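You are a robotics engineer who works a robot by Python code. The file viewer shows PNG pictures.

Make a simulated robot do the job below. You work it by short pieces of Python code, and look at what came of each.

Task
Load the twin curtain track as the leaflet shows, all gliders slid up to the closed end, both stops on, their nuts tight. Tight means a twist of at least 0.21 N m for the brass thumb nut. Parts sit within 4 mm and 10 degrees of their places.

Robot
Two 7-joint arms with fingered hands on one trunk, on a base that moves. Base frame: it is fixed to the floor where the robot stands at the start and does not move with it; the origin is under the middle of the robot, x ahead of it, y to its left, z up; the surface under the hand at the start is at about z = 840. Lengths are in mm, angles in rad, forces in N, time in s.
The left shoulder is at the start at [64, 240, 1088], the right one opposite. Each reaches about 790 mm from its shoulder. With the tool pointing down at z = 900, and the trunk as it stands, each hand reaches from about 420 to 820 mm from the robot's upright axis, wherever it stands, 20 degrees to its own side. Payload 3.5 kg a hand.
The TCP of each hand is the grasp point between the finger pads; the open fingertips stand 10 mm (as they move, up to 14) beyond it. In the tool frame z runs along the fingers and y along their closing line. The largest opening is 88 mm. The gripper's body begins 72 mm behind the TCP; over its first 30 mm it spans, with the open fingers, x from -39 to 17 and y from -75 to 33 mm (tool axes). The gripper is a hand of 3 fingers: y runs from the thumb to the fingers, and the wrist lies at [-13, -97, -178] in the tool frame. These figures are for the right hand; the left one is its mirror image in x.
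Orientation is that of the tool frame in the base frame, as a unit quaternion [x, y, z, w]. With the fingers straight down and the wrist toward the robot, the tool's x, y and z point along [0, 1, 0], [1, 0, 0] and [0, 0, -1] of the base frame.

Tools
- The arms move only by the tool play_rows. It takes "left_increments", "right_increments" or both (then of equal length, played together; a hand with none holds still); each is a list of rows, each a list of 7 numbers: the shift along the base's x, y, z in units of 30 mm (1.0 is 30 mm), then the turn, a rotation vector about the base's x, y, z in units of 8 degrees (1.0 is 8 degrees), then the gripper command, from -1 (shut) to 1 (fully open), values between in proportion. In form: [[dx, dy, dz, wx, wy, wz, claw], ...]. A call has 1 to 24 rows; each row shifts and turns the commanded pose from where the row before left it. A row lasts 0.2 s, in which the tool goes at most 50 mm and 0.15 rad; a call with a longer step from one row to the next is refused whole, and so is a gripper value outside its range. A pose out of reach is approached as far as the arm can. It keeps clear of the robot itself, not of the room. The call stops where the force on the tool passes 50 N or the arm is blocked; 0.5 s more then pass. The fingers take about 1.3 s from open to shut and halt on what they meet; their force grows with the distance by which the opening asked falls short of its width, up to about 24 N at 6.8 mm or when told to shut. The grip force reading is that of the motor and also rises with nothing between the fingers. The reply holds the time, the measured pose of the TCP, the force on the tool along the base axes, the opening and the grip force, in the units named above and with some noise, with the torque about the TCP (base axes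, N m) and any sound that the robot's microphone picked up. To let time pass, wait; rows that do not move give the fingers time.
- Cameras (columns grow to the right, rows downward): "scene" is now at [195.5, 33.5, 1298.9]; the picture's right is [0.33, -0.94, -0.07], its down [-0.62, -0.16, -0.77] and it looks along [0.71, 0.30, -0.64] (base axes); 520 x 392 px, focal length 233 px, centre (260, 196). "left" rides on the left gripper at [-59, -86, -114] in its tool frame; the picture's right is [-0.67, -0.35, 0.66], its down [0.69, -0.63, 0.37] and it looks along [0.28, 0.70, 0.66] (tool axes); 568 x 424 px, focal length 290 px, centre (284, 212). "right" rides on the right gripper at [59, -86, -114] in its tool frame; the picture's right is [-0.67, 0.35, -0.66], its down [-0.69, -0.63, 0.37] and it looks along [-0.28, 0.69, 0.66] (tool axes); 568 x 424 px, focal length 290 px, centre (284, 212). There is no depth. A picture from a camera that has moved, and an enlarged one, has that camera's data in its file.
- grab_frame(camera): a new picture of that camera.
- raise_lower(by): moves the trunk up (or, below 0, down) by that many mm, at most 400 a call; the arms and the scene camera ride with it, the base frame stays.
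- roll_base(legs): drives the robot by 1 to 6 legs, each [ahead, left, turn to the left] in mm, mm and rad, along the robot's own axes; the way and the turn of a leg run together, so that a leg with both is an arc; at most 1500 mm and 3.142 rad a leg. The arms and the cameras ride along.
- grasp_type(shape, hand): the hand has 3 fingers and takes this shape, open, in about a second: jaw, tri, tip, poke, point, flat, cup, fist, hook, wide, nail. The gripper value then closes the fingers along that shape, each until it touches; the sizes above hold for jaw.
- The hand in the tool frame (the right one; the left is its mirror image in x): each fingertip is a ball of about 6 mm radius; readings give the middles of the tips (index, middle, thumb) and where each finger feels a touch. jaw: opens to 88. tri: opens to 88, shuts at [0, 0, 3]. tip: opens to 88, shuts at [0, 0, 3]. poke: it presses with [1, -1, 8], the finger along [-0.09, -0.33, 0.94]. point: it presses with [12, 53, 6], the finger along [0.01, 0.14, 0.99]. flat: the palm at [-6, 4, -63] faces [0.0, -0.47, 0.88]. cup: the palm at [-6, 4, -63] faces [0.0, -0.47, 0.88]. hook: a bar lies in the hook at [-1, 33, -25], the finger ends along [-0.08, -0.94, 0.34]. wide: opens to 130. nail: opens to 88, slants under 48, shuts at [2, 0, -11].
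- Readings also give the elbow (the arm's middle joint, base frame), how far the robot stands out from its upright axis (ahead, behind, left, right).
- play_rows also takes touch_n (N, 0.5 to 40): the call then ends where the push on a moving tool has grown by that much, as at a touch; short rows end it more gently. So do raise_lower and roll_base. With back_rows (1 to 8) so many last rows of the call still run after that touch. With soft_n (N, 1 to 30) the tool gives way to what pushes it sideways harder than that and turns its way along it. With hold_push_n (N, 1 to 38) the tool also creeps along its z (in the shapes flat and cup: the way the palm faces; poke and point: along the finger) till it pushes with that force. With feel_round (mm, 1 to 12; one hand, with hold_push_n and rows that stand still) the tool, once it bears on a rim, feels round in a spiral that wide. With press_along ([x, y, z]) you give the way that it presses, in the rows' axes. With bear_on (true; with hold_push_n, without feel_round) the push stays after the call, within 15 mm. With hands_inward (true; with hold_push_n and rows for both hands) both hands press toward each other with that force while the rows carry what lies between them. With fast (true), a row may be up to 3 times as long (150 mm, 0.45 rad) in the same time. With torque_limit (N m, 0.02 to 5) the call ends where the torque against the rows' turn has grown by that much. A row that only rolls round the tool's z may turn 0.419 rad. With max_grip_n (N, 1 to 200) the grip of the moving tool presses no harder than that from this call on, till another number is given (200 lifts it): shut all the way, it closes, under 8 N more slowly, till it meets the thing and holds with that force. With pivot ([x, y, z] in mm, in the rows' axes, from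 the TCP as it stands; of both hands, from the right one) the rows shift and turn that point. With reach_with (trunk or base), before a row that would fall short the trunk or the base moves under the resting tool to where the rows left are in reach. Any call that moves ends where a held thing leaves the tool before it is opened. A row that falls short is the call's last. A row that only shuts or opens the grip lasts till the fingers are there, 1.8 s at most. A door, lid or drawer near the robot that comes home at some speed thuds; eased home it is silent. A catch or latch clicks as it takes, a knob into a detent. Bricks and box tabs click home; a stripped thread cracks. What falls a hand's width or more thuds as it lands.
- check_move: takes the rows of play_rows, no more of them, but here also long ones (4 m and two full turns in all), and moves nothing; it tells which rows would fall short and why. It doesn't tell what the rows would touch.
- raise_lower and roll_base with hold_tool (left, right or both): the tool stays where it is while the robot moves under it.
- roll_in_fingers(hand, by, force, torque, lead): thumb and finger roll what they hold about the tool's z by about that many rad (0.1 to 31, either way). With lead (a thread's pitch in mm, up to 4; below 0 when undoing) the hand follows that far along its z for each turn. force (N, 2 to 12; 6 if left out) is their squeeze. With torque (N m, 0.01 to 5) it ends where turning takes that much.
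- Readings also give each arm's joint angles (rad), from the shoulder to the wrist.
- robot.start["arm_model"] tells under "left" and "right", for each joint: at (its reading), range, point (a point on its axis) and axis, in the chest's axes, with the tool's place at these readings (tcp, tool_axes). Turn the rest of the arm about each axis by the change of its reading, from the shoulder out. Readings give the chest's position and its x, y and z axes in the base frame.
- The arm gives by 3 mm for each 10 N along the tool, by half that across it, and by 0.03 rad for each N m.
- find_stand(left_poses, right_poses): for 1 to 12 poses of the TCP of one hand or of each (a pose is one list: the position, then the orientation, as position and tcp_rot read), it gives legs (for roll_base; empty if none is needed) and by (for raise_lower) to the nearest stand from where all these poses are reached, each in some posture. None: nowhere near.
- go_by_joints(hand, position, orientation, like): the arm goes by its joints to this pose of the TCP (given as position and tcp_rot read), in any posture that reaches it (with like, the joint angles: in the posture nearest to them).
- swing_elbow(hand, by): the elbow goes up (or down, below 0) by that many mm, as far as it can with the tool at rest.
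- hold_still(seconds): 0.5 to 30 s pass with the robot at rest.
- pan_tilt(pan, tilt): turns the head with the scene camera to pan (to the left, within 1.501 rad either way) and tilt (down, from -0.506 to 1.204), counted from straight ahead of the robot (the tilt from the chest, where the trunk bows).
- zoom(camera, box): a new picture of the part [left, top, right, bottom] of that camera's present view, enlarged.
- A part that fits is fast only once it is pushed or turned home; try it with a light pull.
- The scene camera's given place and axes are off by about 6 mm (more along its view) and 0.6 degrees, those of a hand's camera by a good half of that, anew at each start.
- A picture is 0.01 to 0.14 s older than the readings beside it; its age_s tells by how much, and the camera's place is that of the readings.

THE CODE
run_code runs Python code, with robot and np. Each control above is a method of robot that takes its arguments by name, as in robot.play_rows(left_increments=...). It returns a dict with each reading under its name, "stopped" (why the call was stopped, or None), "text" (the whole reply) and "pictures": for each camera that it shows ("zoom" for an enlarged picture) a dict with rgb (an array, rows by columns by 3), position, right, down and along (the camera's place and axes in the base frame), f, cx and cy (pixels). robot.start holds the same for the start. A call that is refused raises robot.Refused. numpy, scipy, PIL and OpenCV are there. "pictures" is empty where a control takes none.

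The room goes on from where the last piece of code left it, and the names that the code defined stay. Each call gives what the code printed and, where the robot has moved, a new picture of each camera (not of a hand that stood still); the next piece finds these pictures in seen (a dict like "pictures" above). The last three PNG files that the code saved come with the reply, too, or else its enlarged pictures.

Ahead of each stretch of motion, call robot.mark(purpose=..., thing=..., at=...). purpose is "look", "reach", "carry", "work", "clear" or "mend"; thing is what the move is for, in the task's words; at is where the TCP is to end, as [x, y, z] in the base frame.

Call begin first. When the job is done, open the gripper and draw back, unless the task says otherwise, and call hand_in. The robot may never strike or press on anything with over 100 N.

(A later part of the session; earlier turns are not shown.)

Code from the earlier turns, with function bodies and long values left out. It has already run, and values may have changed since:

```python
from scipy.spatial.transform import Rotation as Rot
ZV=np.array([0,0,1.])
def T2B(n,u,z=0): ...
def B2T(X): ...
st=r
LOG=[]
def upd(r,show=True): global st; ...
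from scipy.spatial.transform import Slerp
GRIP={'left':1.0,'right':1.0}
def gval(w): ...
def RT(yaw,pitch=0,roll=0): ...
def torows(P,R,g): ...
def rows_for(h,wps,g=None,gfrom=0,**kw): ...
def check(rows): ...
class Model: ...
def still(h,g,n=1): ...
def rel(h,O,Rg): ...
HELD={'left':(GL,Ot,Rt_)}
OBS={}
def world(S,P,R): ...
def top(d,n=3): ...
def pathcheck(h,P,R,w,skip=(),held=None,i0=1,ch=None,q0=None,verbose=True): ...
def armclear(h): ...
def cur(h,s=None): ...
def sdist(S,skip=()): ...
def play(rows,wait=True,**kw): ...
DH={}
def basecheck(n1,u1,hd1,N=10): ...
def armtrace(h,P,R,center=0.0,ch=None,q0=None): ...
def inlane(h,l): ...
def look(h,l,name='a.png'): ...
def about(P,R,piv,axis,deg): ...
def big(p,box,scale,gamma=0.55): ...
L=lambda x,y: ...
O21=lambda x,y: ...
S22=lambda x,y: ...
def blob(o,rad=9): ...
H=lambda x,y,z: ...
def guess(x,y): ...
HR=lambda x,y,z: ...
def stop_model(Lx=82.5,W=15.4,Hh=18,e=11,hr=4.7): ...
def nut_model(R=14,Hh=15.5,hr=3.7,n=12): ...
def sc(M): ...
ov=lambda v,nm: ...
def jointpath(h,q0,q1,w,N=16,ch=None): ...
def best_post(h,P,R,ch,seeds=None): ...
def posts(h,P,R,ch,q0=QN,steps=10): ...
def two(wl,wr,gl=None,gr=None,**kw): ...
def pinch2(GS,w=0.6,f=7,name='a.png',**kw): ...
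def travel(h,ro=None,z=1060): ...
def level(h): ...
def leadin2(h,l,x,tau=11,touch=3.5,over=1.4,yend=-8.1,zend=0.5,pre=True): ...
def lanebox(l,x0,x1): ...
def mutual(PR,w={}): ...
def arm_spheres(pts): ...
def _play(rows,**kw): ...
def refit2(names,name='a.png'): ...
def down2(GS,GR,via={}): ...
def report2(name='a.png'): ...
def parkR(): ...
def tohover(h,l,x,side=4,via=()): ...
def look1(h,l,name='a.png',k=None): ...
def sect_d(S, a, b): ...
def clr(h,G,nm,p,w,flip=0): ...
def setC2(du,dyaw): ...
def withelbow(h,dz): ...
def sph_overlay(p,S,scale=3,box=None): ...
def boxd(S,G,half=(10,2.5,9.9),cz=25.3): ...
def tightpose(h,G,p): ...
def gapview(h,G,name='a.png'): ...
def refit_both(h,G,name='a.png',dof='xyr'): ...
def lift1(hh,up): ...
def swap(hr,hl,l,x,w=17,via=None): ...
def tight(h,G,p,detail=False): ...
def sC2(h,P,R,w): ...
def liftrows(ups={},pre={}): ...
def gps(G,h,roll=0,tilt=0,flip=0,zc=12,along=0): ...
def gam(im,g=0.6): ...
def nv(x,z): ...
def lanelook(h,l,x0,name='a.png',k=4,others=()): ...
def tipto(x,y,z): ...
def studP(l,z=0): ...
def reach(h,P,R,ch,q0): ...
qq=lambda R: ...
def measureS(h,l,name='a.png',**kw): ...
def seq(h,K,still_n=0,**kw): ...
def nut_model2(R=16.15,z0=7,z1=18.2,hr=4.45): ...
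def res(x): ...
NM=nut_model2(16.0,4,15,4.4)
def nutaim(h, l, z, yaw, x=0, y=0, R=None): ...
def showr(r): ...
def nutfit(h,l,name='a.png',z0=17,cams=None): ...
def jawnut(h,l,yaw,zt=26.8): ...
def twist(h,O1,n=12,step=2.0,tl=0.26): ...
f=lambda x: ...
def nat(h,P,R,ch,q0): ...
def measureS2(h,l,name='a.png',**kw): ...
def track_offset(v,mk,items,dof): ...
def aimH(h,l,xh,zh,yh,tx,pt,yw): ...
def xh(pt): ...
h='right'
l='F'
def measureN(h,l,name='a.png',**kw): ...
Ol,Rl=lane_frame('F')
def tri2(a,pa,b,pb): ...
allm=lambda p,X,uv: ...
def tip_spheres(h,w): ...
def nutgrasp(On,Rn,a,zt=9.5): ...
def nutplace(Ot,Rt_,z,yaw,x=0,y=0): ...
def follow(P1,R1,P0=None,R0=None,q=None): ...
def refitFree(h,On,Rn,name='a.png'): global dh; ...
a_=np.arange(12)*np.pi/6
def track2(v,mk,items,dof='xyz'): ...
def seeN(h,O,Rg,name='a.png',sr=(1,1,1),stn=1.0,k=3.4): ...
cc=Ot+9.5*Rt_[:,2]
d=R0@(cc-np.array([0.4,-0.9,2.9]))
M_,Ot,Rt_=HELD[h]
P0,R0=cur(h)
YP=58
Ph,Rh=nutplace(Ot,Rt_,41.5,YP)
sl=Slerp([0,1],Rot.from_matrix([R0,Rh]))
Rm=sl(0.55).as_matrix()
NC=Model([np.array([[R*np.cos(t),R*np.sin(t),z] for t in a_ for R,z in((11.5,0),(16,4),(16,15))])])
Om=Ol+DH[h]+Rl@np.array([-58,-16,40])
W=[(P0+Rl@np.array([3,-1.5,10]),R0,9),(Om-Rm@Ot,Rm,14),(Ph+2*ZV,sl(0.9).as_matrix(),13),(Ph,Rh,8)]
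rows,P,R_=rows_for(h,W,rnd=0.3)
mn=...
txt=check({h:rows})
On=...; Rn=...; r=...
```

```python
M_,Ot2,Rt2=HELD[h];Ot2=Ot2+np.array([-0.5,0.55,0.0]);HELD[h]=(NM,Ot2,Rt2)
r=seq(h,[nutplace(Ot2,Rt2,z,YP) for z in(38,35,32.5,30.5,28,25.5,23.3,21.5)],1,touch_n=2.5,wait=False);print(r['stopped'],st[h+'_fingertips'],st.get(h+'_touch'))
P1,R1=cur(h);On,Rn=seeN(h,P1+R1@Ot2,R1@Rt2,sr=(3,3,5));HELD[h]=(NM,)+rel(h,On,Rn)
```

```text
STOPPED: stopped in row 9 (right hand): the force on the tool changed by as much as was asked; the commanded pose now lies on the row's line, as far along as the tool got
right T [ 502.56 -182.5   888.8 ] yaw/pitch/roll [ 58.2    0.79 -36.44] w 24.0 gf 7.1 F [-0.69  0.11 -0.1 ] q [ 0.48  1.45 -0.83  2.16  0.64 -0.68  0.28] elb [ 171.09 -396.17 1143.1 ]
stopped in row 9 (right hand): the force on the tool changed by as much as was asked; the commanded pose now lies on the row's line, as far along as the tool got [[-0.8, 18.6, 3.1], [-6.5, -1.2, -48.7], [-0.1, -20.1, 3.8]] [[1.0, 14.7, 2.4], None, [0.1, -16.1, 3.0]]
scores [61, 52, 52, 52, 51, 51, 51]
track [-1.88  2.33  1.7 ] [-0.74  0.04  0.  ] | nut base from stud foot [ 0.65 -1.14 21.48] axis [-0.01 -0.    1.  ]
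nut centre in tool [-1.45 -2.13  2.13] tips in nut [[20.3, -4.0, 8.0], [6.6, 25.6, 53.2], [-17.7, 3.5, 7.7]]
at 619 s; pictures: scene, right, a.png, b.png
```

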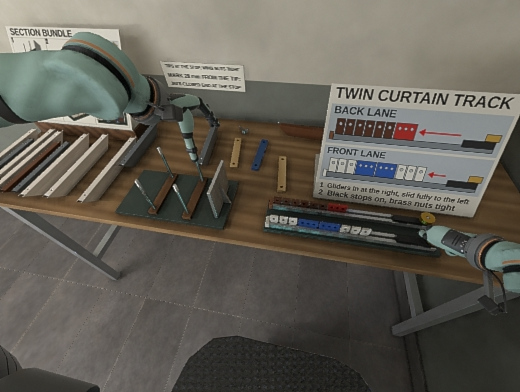

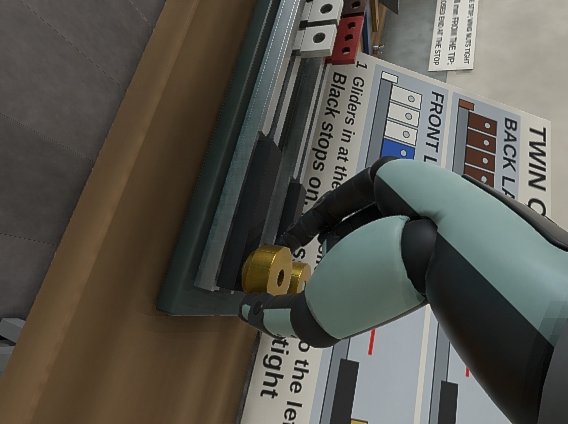

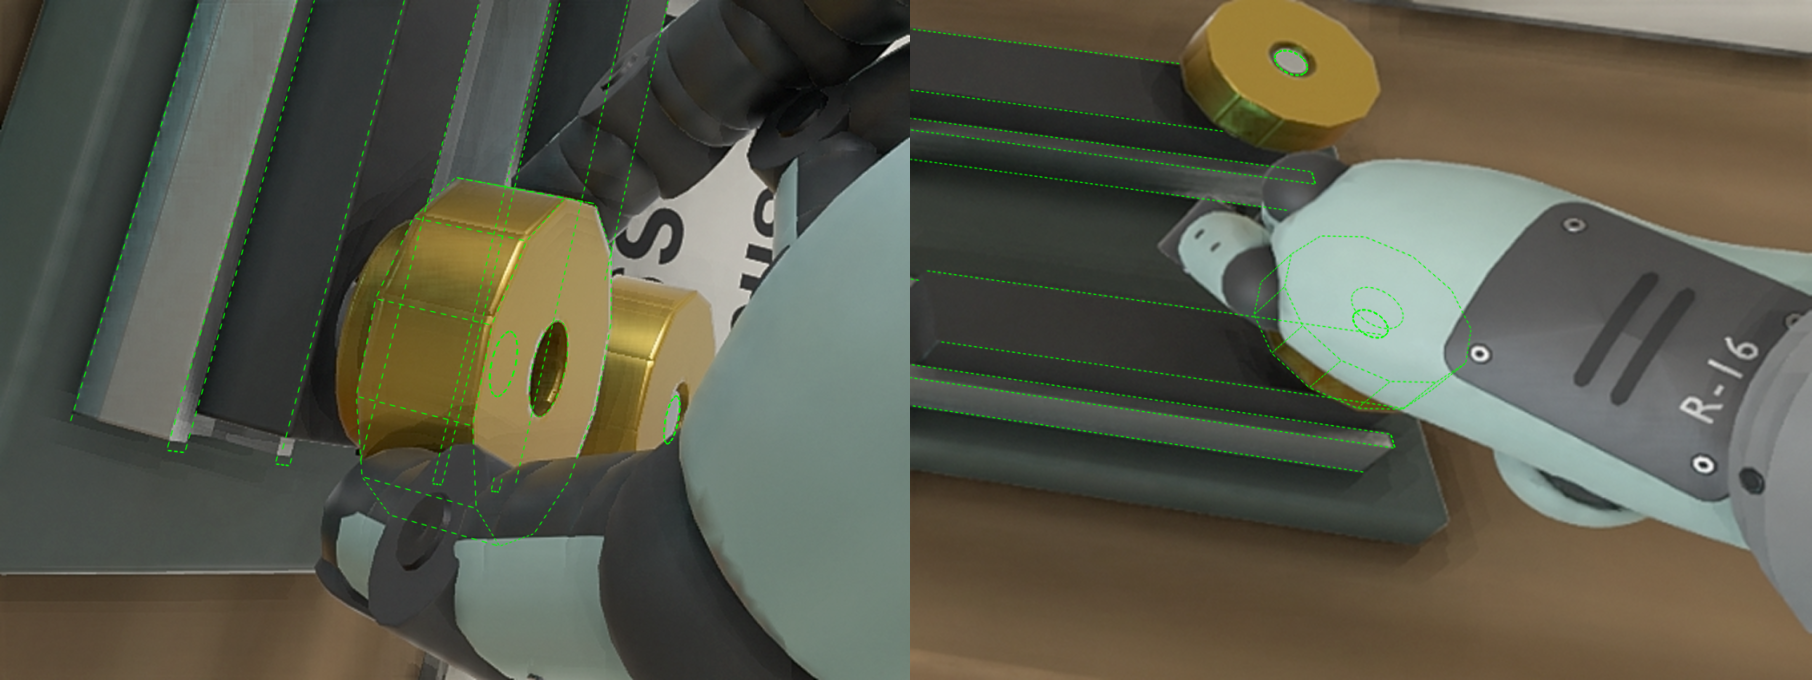

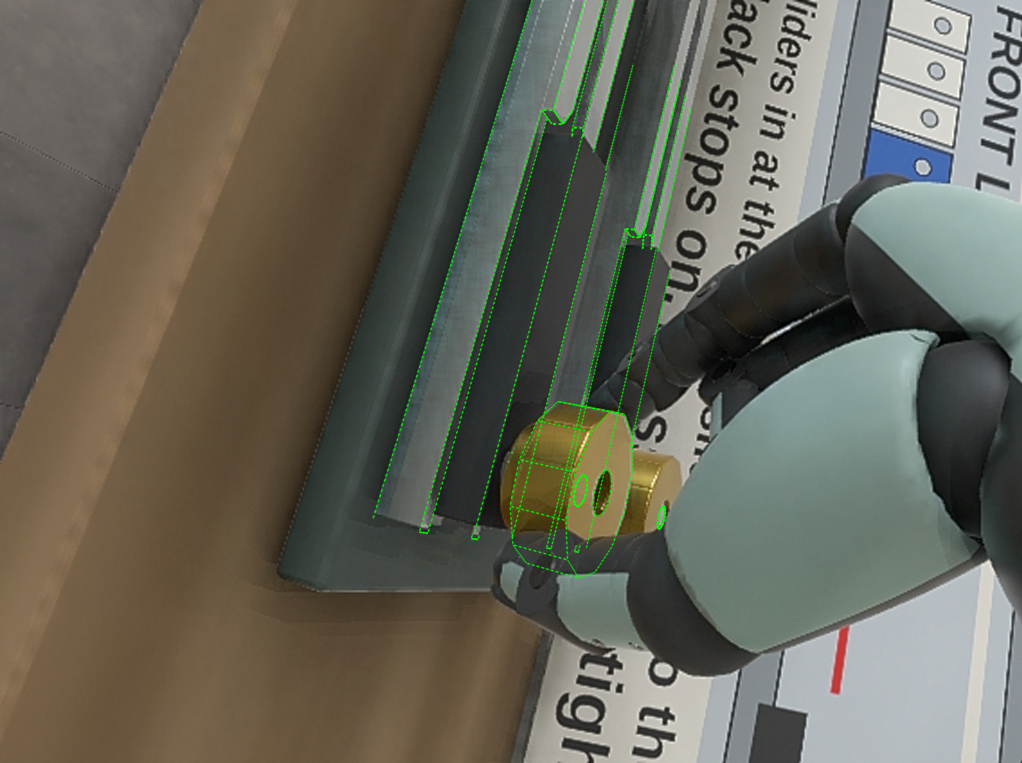

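```python
YN=50;Rv=RT(YN);cb=Ol+DH[h]+Rl@np.array([-75.8+0.3,-0.5,21.8]);Pv=cb-Rv@np.array([0,-0.8,12.6])
rows,P,R_=rows_for(h,[(Pv,Rv)],g=gval(37));rows=still(h,gval(37))+rows
pathcheck(h,P,R_,37,skip=('studF',));txt=check({h:rows});print(txt[:60])
if 'every row' in txt:
    robot.mark(purpose='work',thing='brass thumb nut, screwing it down on the front stop',at=[float(v) for v in Pv-4.5*ZV])
    r=play({h:rows});print(r['stopped'],st[h+'_fingertips']);HELD[h]=None
    On,Rn=seeN(h,On,Rn,sr=(1,1,5));armclear(h)
```

```text
6 rows | hand stopF:5@1 trackF:12@1 nutB:12@6 studB:26@6 stopB:27@6 | arm sidewall:48@1 studF:158@1 | held  | margin 0.37 ik err 0.0
every row is in reach
right fingertips at the last pose, as 
right T [ 503.88 -185.13  892.4 ] yaw/pitch/roll [50.33  0.17  0.19] w 35.3 gf 0.1 F [0.67 0.4  0.4 ] q [ 0.82  1.47 -1.07  1.84  1.96 -0.7  -0.33] elb [ 212.8  -387.39 1179.4 ]
  off aim [ 0.15 -0.4   1.96]
None [[-0.5, 24.4, 4.3], [-6.9, -3.9, -39.9], [0.1, -25.9, 3.3]]
scores [80, 80, 80, 80, 80, 80, 80]
track [-1.19  1.89  2.12] [-0.45  0.03  0.  ] | nut base from stud foot [ 0.47 -0.7  21.15] axis [0.   0.01 1.  ]
nut centre in tool [0.49 0.44 5.28] tips in nut [[22.8, -7.5, 10.3], [-6.0, -6.5, 54.6], [-25.4, 6.8, 11.7]]
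arm sidewall:56 studF:163 stopF:174 | hand studF:12 stopF:12 nutB:13 trackF:18
at 622 s; pictures: scene, right, a.png, b.png
```

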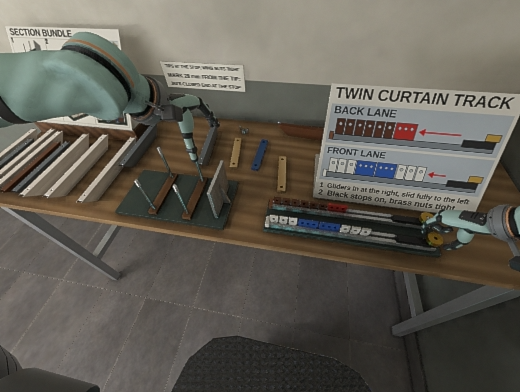

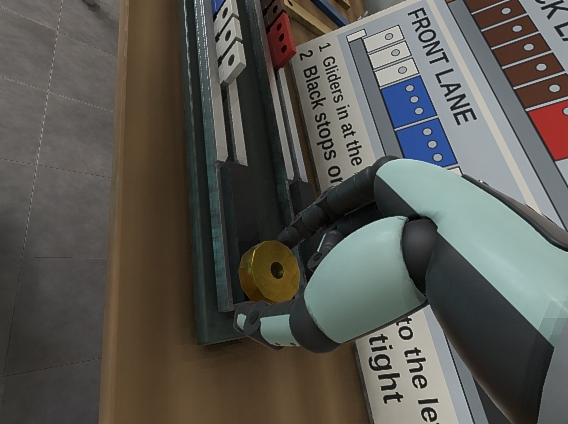

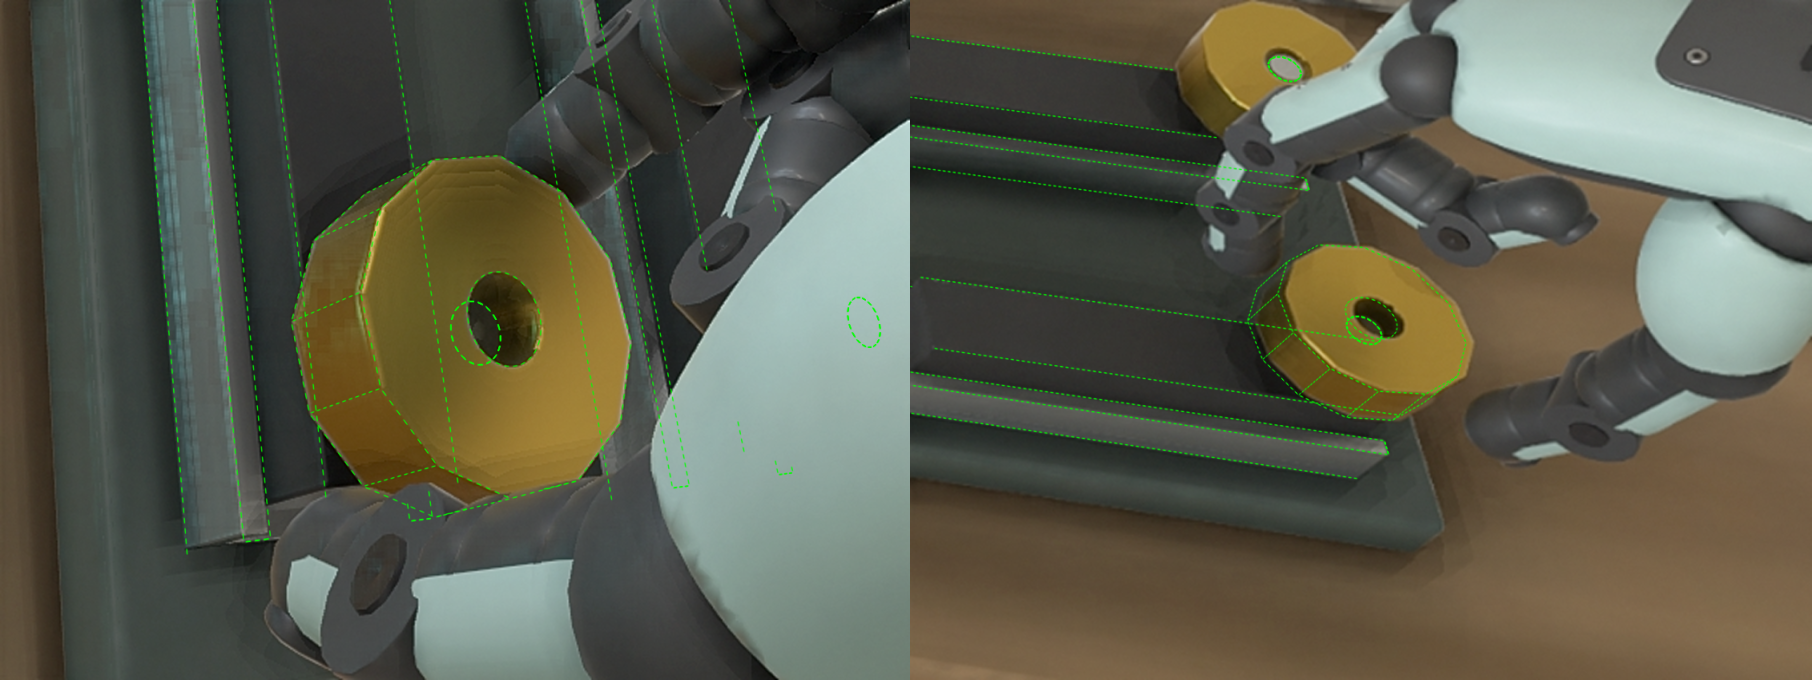

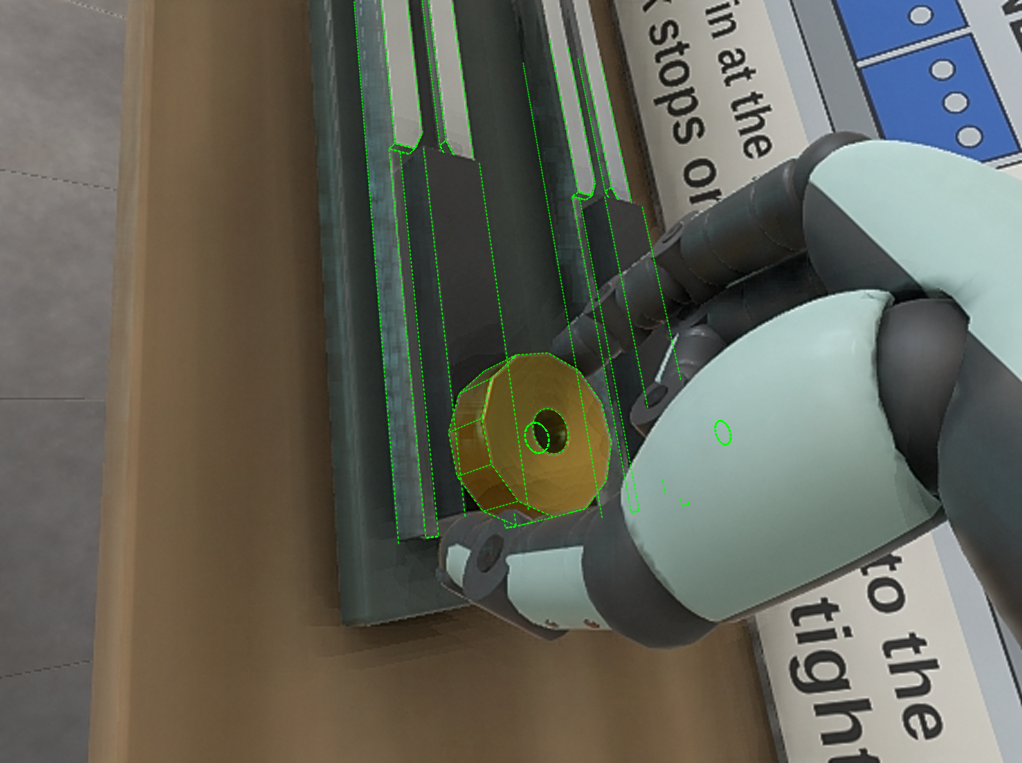

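```python
import inspect
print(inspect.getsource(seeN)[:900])
P0,R0=cur(h)
robot.mark(purpose='work',thing='brass thumb nut of the front stop',at=[float(v) for v in P0-4.5*ZV])
r=upd(robot.roll_in_fingers(hand='right',by=15,lead=1.5,torque=0.08,force=7))
showr(r)
print(B2T(cur(h)[0]))
```

```text
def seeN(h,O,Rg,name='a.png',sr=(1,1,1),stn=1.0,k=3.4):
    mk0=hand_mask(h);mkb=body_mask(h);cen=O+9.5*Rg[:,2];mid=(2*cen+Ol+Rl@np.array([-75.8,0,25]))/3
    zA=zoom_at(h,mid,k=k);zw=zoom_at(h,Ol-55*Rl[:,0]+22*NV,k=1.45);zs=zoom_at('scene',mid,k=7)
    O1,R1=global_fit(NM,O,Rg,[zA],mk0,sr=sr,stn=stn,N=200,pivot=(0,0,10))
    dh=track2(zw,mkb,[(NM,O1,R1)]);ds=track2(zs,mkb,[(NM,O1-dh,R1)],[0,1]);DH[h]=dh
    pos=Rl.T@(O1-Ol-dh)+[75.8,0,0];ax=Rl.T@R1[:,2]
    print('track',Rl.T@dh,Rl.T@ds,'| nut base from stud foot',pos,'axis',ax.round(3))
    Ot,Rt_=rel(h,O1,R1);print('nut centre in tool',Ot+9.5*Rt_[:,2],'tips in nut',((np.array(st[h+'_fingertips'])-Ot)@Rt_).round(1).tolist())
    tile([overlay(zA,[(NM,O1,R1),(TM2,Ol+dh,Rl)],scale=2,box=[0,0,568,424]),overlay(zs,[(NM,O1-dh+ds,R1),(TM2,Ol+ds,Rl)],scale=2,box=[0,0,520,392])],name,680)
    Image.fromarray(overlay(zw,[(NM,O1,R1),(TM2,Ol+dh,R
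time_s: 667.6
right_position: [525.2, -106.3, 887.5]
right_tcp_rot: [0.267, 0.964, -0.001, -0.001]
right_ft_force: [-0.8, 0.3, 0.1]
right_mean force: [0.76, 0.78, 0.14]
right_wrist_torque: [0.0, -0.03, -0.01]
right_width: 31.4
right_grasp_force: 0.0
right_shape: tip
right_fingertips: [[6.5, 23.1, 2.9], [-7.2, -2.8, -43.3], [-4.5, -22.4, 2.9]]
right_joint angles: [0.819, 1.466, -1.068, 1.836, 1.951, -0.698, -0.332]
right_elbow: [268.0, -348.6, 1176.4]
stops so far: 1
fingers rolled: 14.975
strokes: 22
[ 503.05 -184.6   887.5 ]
at 668 s; pictures: scene, right
```

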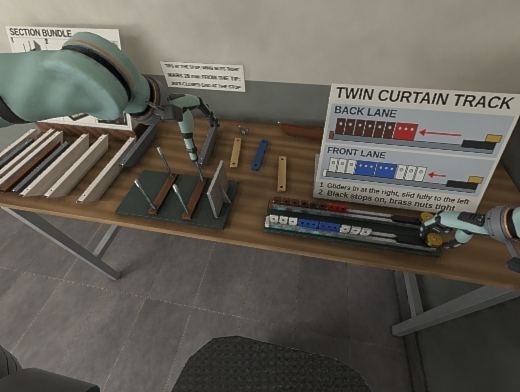

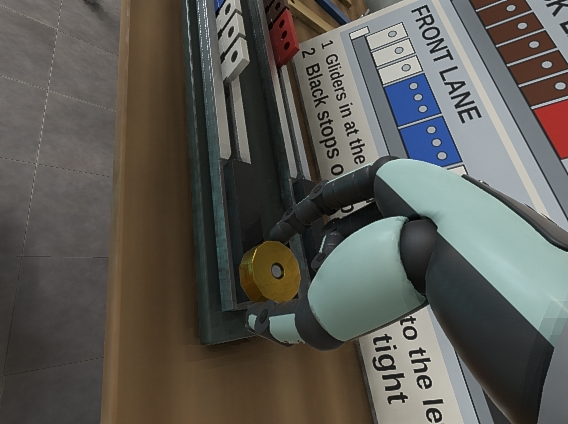

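```python
On,Rn=seeN(h,On-3*ZV,Rn,sr=(1,1,10))
```

```text
scores [79, 79, 79, 79, 79, 79, 79]
track [-0.98  1.24  0.63] [-0.23 -0.03  0.  ] | nut base from stud foot [ 0.38 -0.6  17.92] axis [0.   0.01 1.  ]
nut centre in tool [-0.89  0.35  4.15] tips in nut [[23.7, 3.2, 10.7], [-4.0, -6.1, 56.9], [-23.0, 0.5, 10.9]]
at 668 s; pictures: a.png, b.png
```

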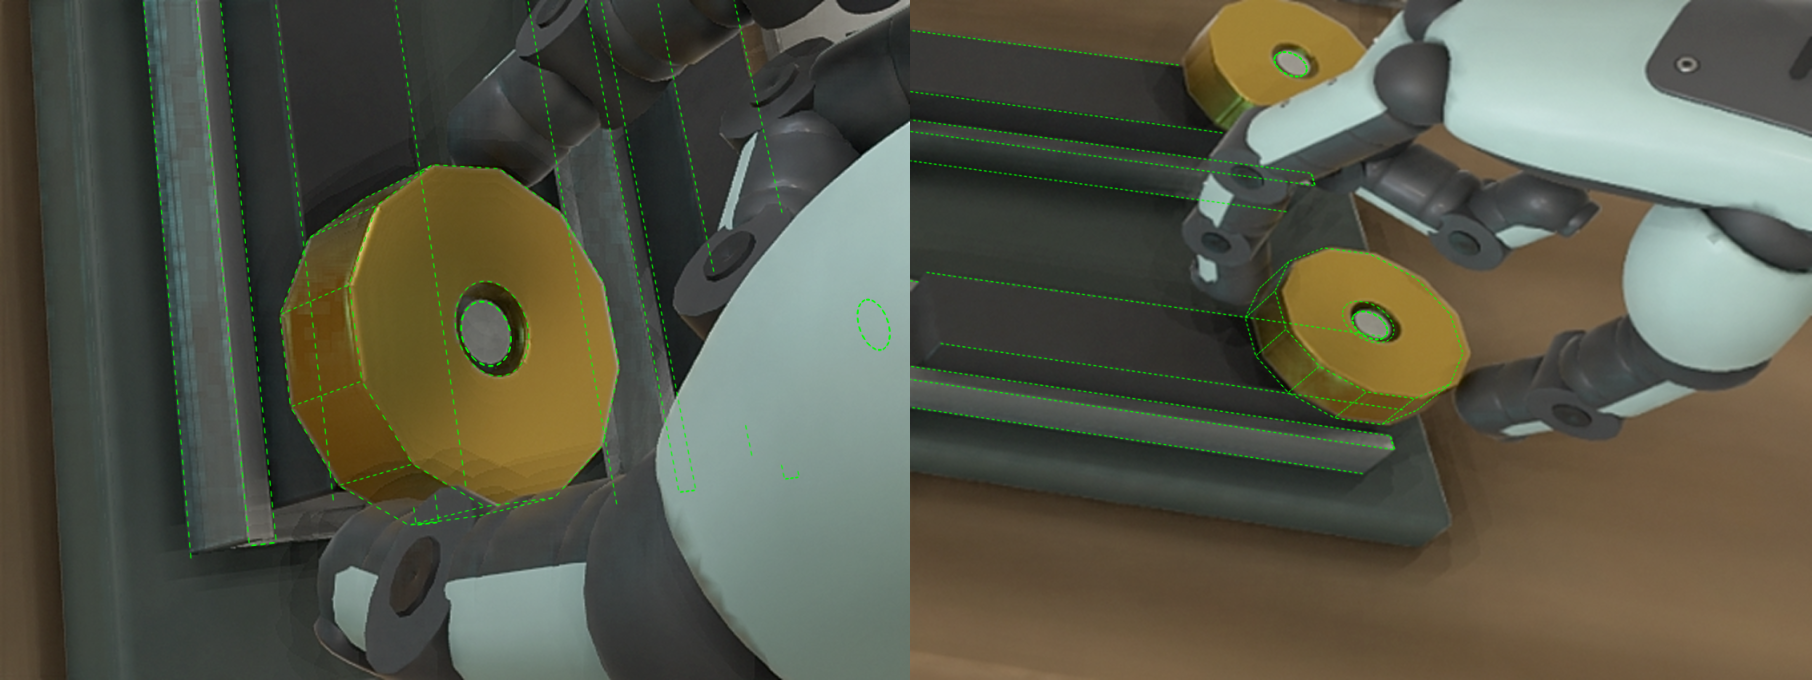

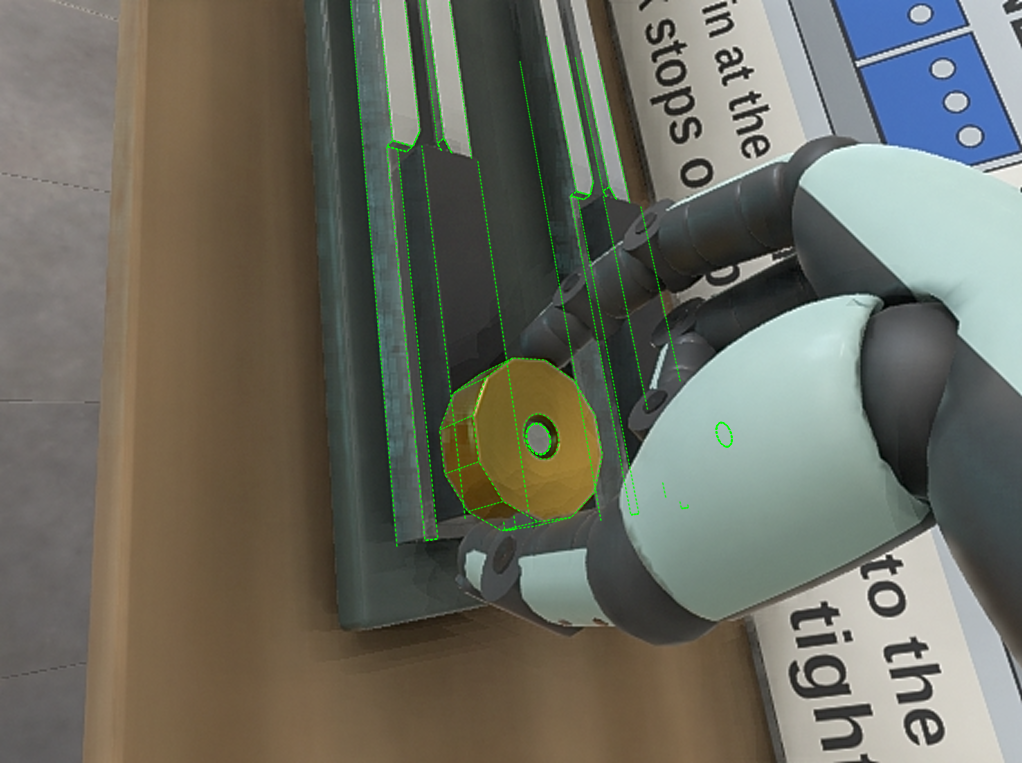

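```python
r=upd(robot.roll_in_fingers(hand='right',by=8,lead=1.5,torque=0.08,force=7))
showr(r)
print(B2T(cur(h)[0]))
On,Rn=seeN(h,On-0.5*ZV,Rn,sr=(1,1,10))
```

```text
STOPPED: the twist at the wrist rose to the torque asked for
time_s: 677.1
right_position: [525.5, -106.3, 889.2]
right_tcp_rot: [0.267, 0.964, -0.001, -0.001]
right_ft_force: [-0.6, -0.5, -0.8]
right_mean force: [-0.35, -0.79, 0.13]
right_wrist_torque: [-0.01, 0.0, -0.01]
right_width: 34.9
right_grasp_force: 0.1
right_shape: tip
right_fingertips: [[-1.2, 23.5, 3.4], [-7.0, -2.7, -41.5], [0.8, -23.1, 2.7]]
right_joint angles: [0.82, 1.466, -1.068, 1.838, 1.95, -0.7, -0.326]
right_elbow: [267.4, -349.9, 1175.8]
stops so far: 1
fingers rolled: 1.99
strokes: 3
stopped: the twist at the wrist rose to the torque asked for
[ 503.35 -184.64  889.2 ]
scores [72, 71, 71, 71, 70, 66, 65]
track [-1.19  2.36  2.09] [-0.35  0.01  0.  ] | nut base from stud foot [ 0.72 -0.7  16.99] axis [-0.01  0.    1.  ]
nut centre in tool [ 0.13 -0.38  5.33] tips in nut [[22.9, -6.8, 11.2], [-3.4, -6.4, 56.4], [-21.9, 5.9, 12.3]]
at 677 s; pictures: scene, right, a.png, b.png
```

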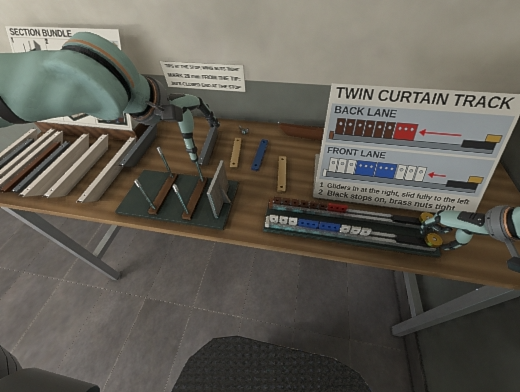

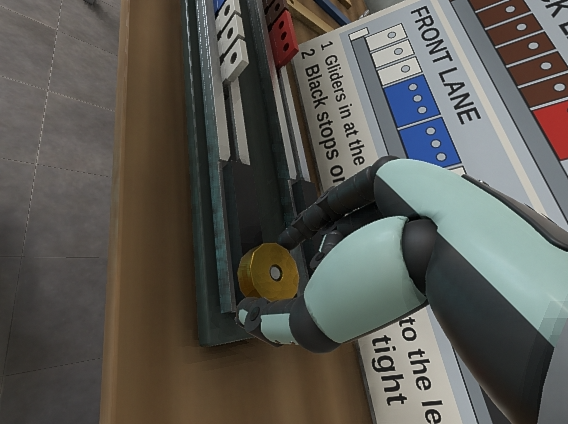

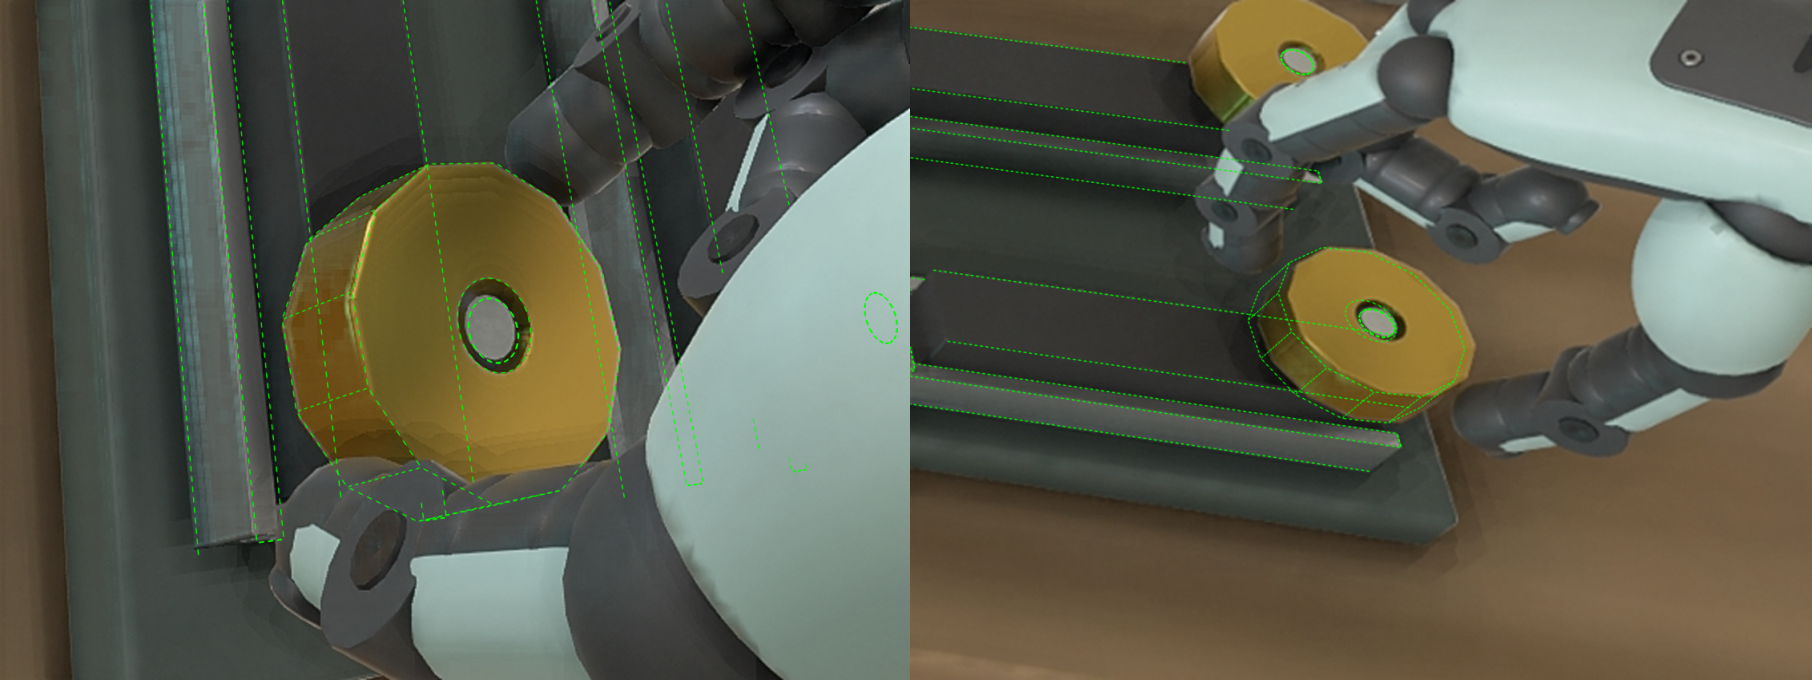

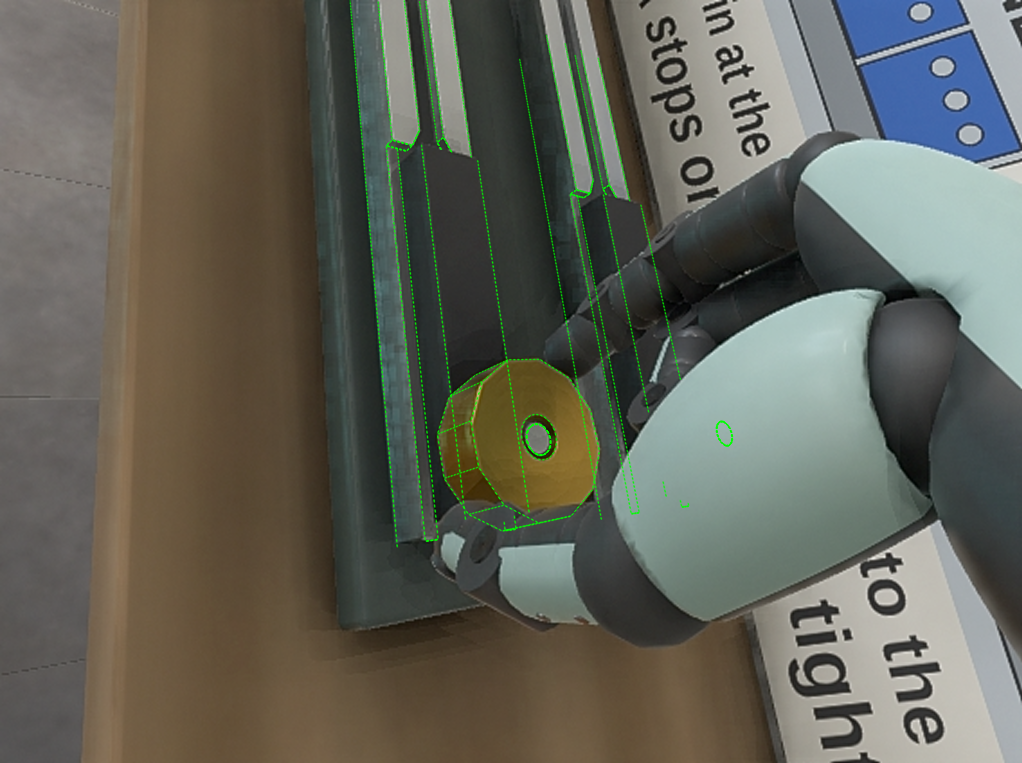

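```python
P0,R0=cur(h)
Ot,Rt_=rel(h,On,Rn);print(Ot,np.degrees(np.arctan2(Rt_[1,0],Rt_[0,0]))%30)
V=NM.P[np.abs(NM.P[:,2]-NM.P[:,2].max())<1.5];rr=np.hypot(V[:,0],V[:,1]);print(rr.max(), np.unique(np.round(np.degrees(np.arctan2(V[rr>rr.max()-0.05,1],V[rr>rr.max()-0.05,0]))%30,0)))
print(list(OBS.keys()))
print(B2T(On),B2T(studP('F',17.5)),B2T(studP('B',17.5)))
# history of the back nut's tightening
for i,s in enumerate(LOG):
    if s.get('left_shape')=='jaw' and s.get('left_wrist_torque') is not None and abs(s['left_wrist_torque'][2])>0.15 and s['time_s']>450: print(i,s['time_s'],s['left_wrist_torque'],s['left_ft_force'],s['left_fingertips'],s['left_width'],s['left_grasp_force'],s['stopped'])
```

```text
[ 0.16 -0.29 14.83] 16.66082164810817
16.0 [15.]
['table', 'shelf', 'C3', 'G4', 'leaflet2', 'C1', 'C2', 'leftsects', 'wall', 'sidewall', 'leaflet', 'leafbase', 'brownsect', 'jigplate', 'jigbase', 'post0', 'post1', 'post2', 'post3', 'trackF', 'trackB', 'studF', 'studB', 'gF', 'bluebar2', 'gB', 'wing', 'GL', 'GR', 'prop2', 'leaflet_top', 'stopB', 'nutB', 'stopF']
[ 503.   -184.78  874.38] [ 504.66 -184.3   872.8 ] [ 564.66 -183.85  872.8 ]
180 559.0 [0.01, -0.01, 0.34] [-1.2, 0.7, -0.2] [[-6.2, 15.4, 2.5], [9.9, 15.9, 3.2], [-4.2, -19.2, 1.7]] 19.9 24.2 stopped in row 8 (left hand): the torque grew by the amount asked; the commanded pose is now the measured one
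at 677 s; pictures: none, as the robot has not moved
```

```python
P0,R0=cur(h)
Rj=RT(50)
cen=On+9.5*Rn[:,2]
Pj=cen-Rj@np.array([-1.2,-0.2,3]);Pj[2]=On[2]+9.8+3
print(B2T(Pj),B2T(jawnut(h,l,50,27.3)[0]),B2T(P0))
rows,P,R=rows_for(h,[(Pj+24*ZV,Rj,18)],g=gval(44),v=25)
print(np.round(rows,2));print(check({h:rows}))
robot.mark(purpose='reach',thing='brass thumb nut of the front stop (firmer grip for tightening)',at=[float(v) for v in Pj])
r=play({h:rows},wait=False)
upd(robot.grasp_type(shape='jaw',hand=h));GRIP[h]=1.0
showr(st);print(B2T(cur(h)[0]))
```

```text
[ 502.2  -183.93  887.18] [ 501.51 -184.58  887.69] [ 503.35 -184.64  889.2 ]
[[-0.01  0.    0.18  0.   -0.   -0.01  0.  ]
 [-0.02  0.01  0.37  0.   -0.01 -0.02  0.  ]
 [-0.01  0.    0.18  0.   -0.   -0.01  0.  ]]
every row is in reach
right fingertips at the last pose, as now bent (base frame): [[538.0, -86.0, 908.0], [529.0, -112.0, 952.0], [512.0, -125.0, 907.0]]
right T [ 501.71 -184.09  910.2 ] yaw/pitch/roll [49.83 -0.28 -0.16] w 42.8 gf 0.2 F [-0.25  0.34  0.8 ] q [ 0.84  1.51 -1.05  1.88  1.96 -0.72 -0.28] elb [ 207.54 -390.02 1188.2 ]
time_s: 679.1
right_position: [523.8, -106.5, 910.7]
right_tcp_rot: [0.271, 0.962, 0.002, 0.002]
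right_ft_force: [-0.5, 0.0, 0.9]
right_wrist_torque: [0.0, 0.0, 0.03]
right_width: 79.1
right_grasp_force: 0.0
right_shape: jaw
right_fingertips: [[5.2, 46.3, 2.8], [-9.3, 45.0, 2.7], [-0.4, -48.3, 0.9]]
right_joint angles: [0.841, 1.51, -1.051, 1.88, 1.963, -0.717, -0.288]
right_elbow: [264.2, -354.1, 1188.2]
stops so far: 1
[ 501.63 -184.58  910.7 ]
at 679 s; pictures: scene, right
```

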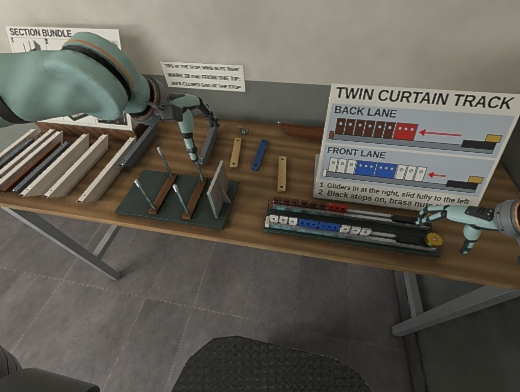

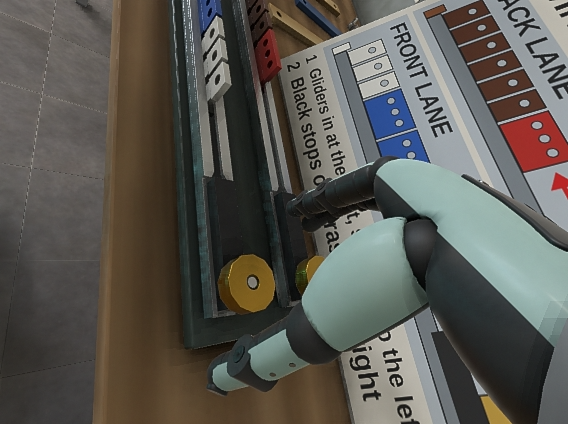

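```python
Pj=T2B(502.6,-184.3,887.3)
rows,P,R=rows_for(h,[(Pj,Rj,18)],g=gval(42),v=14)
print(len(rows));pathcheck(h,P,R,60,skip=('studF',))
r=play({h:rows})
On,Rn=seeN(h,On,Rn,sr=(1,1,3))
```

```text
3
3 rows | hand nutB:9@3 stopF:10@3 trackF:13@3 stopB:19@3 trackB:20@3 | arm sidewall:55@1 studF:156@3 | held  | margin 0.65 ik err 0.0
right T [ 502.38 -183.69  885.8 ] yaw/pitch/roll [49.72  0.09  0.33] w 45.5 gf 3.3 F [ 0.28 -0.14  0.  ] q [ 0.81  1.46 -1.06  1.84  1.94 -0.7  -0.31] elb [ 209.7  -389.75 1174.6 ]
  off aim [0.53 0.29 0.6 ]
scores [81, 81, 81, 81, 81, 81, 80]
track [-1.39  2.42  1.42] [-0.33 -0.03  0.  ] | nut base from stud foot [ 0.4  -0.58 17.47] axis [0.   0.01 1.  ]
nut centre in tool [-0.58 -1.21  4.21] tips in nut [[32.4, -2.9, 9.5], [25.9, -16.3, 10.8], [-24.1, 7.3, 10.8]]
at 680 s; pictures: scene, right, a.png, b.png
```

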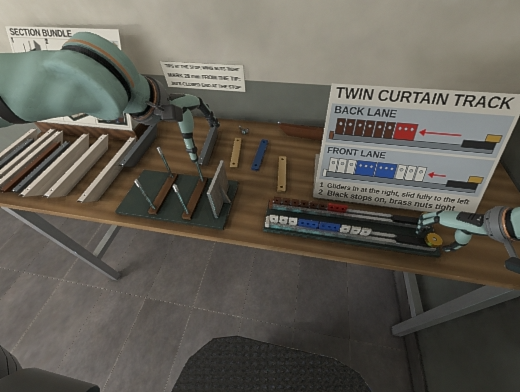

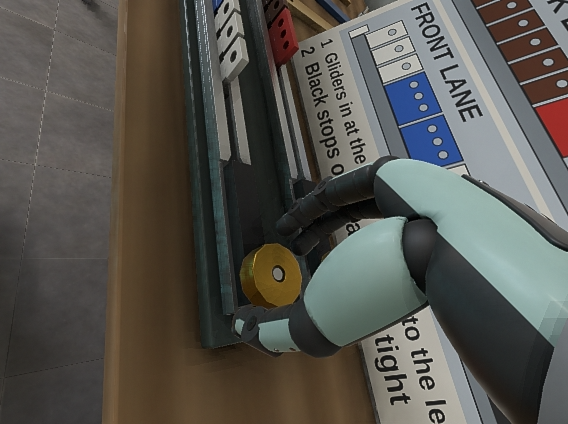

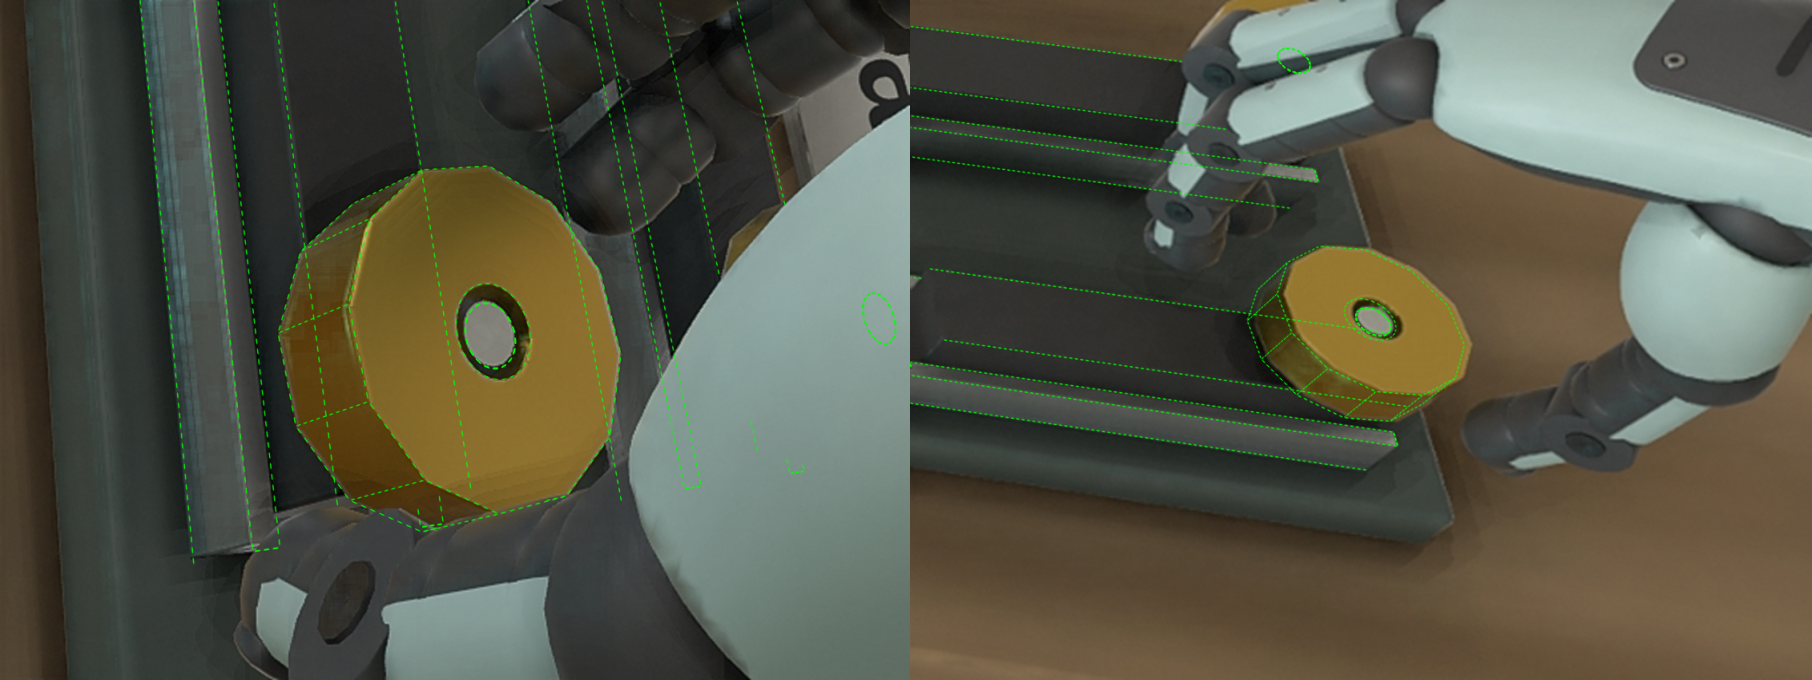

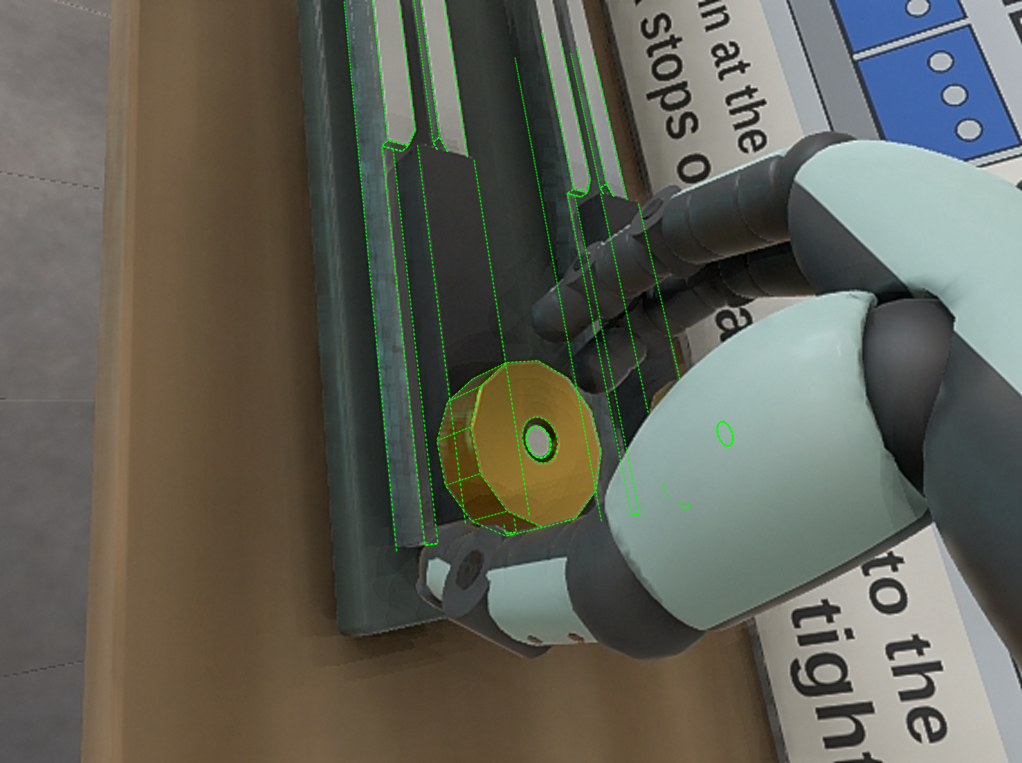

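```python
r=play({h:still(h,-1.0,1)+still(h,-1.0,1)},wait=False,max_grip_n=200)
showr(r)
P0,R0=cur(h);pv=(On-P0)*[1,1,0]
print(robot.check_move(right_increments=[[0,0,0,0,0,-2/8,-1.0]]*20)['text'])
```

```text
right T [ 502.43 -184.    885.5 ] yaw/pitch/roll [49.72  0.09  0.33] w 22.6 gf 16.9 F [-0.16 -0.38 -0.2 ] q [ 0.81  1.46 -1.06  1.84  1.94 -0.7  -0.31] elb [ 209.7  -389.75 1174.6 ]
time_s: 682.0
right_position: [524.5, -105.8, 885.5]
right_tcp_rot: [0.272, 0.962, 0.0, -0.003]
right_ft_force: [-0.1, -0.4, -0.2]
right_mean force: [0.32, 0.16, -0.1]
right_wrist_torque: [0.03, 0.0, -0.03]
right_width: 22.6
right_grasp_force: 16.9
right_shape: jaw
right_fingertips: [[4.5, 16.9, 2.2], [-8.8, 17.1, 2.1], [-0.2, -18.5, 1.4]]
right_touch: [[3.4, 14.3, 2.4], [-7.1, 15.0, 2.9], [-1.0, -15.6, 1.7]]
right_joint angles: [0.815, 1.461, -1.063, 1.838, 1.937, -0.698, -0.311]
right_elbow: [266.3, -353.5, 1174.6]
right joints allow a turn about the tool's z of: [0.175, -4.014]
stops so far: 1
every row is in reach
right fingertips at the last pose, as now bent (base frame): [[540.0, -95.0, 884.0], [544.0, -109.0, 884.0], [507.0, -112.0, 885.0]]
at 682 s; pictures: scene, right
```

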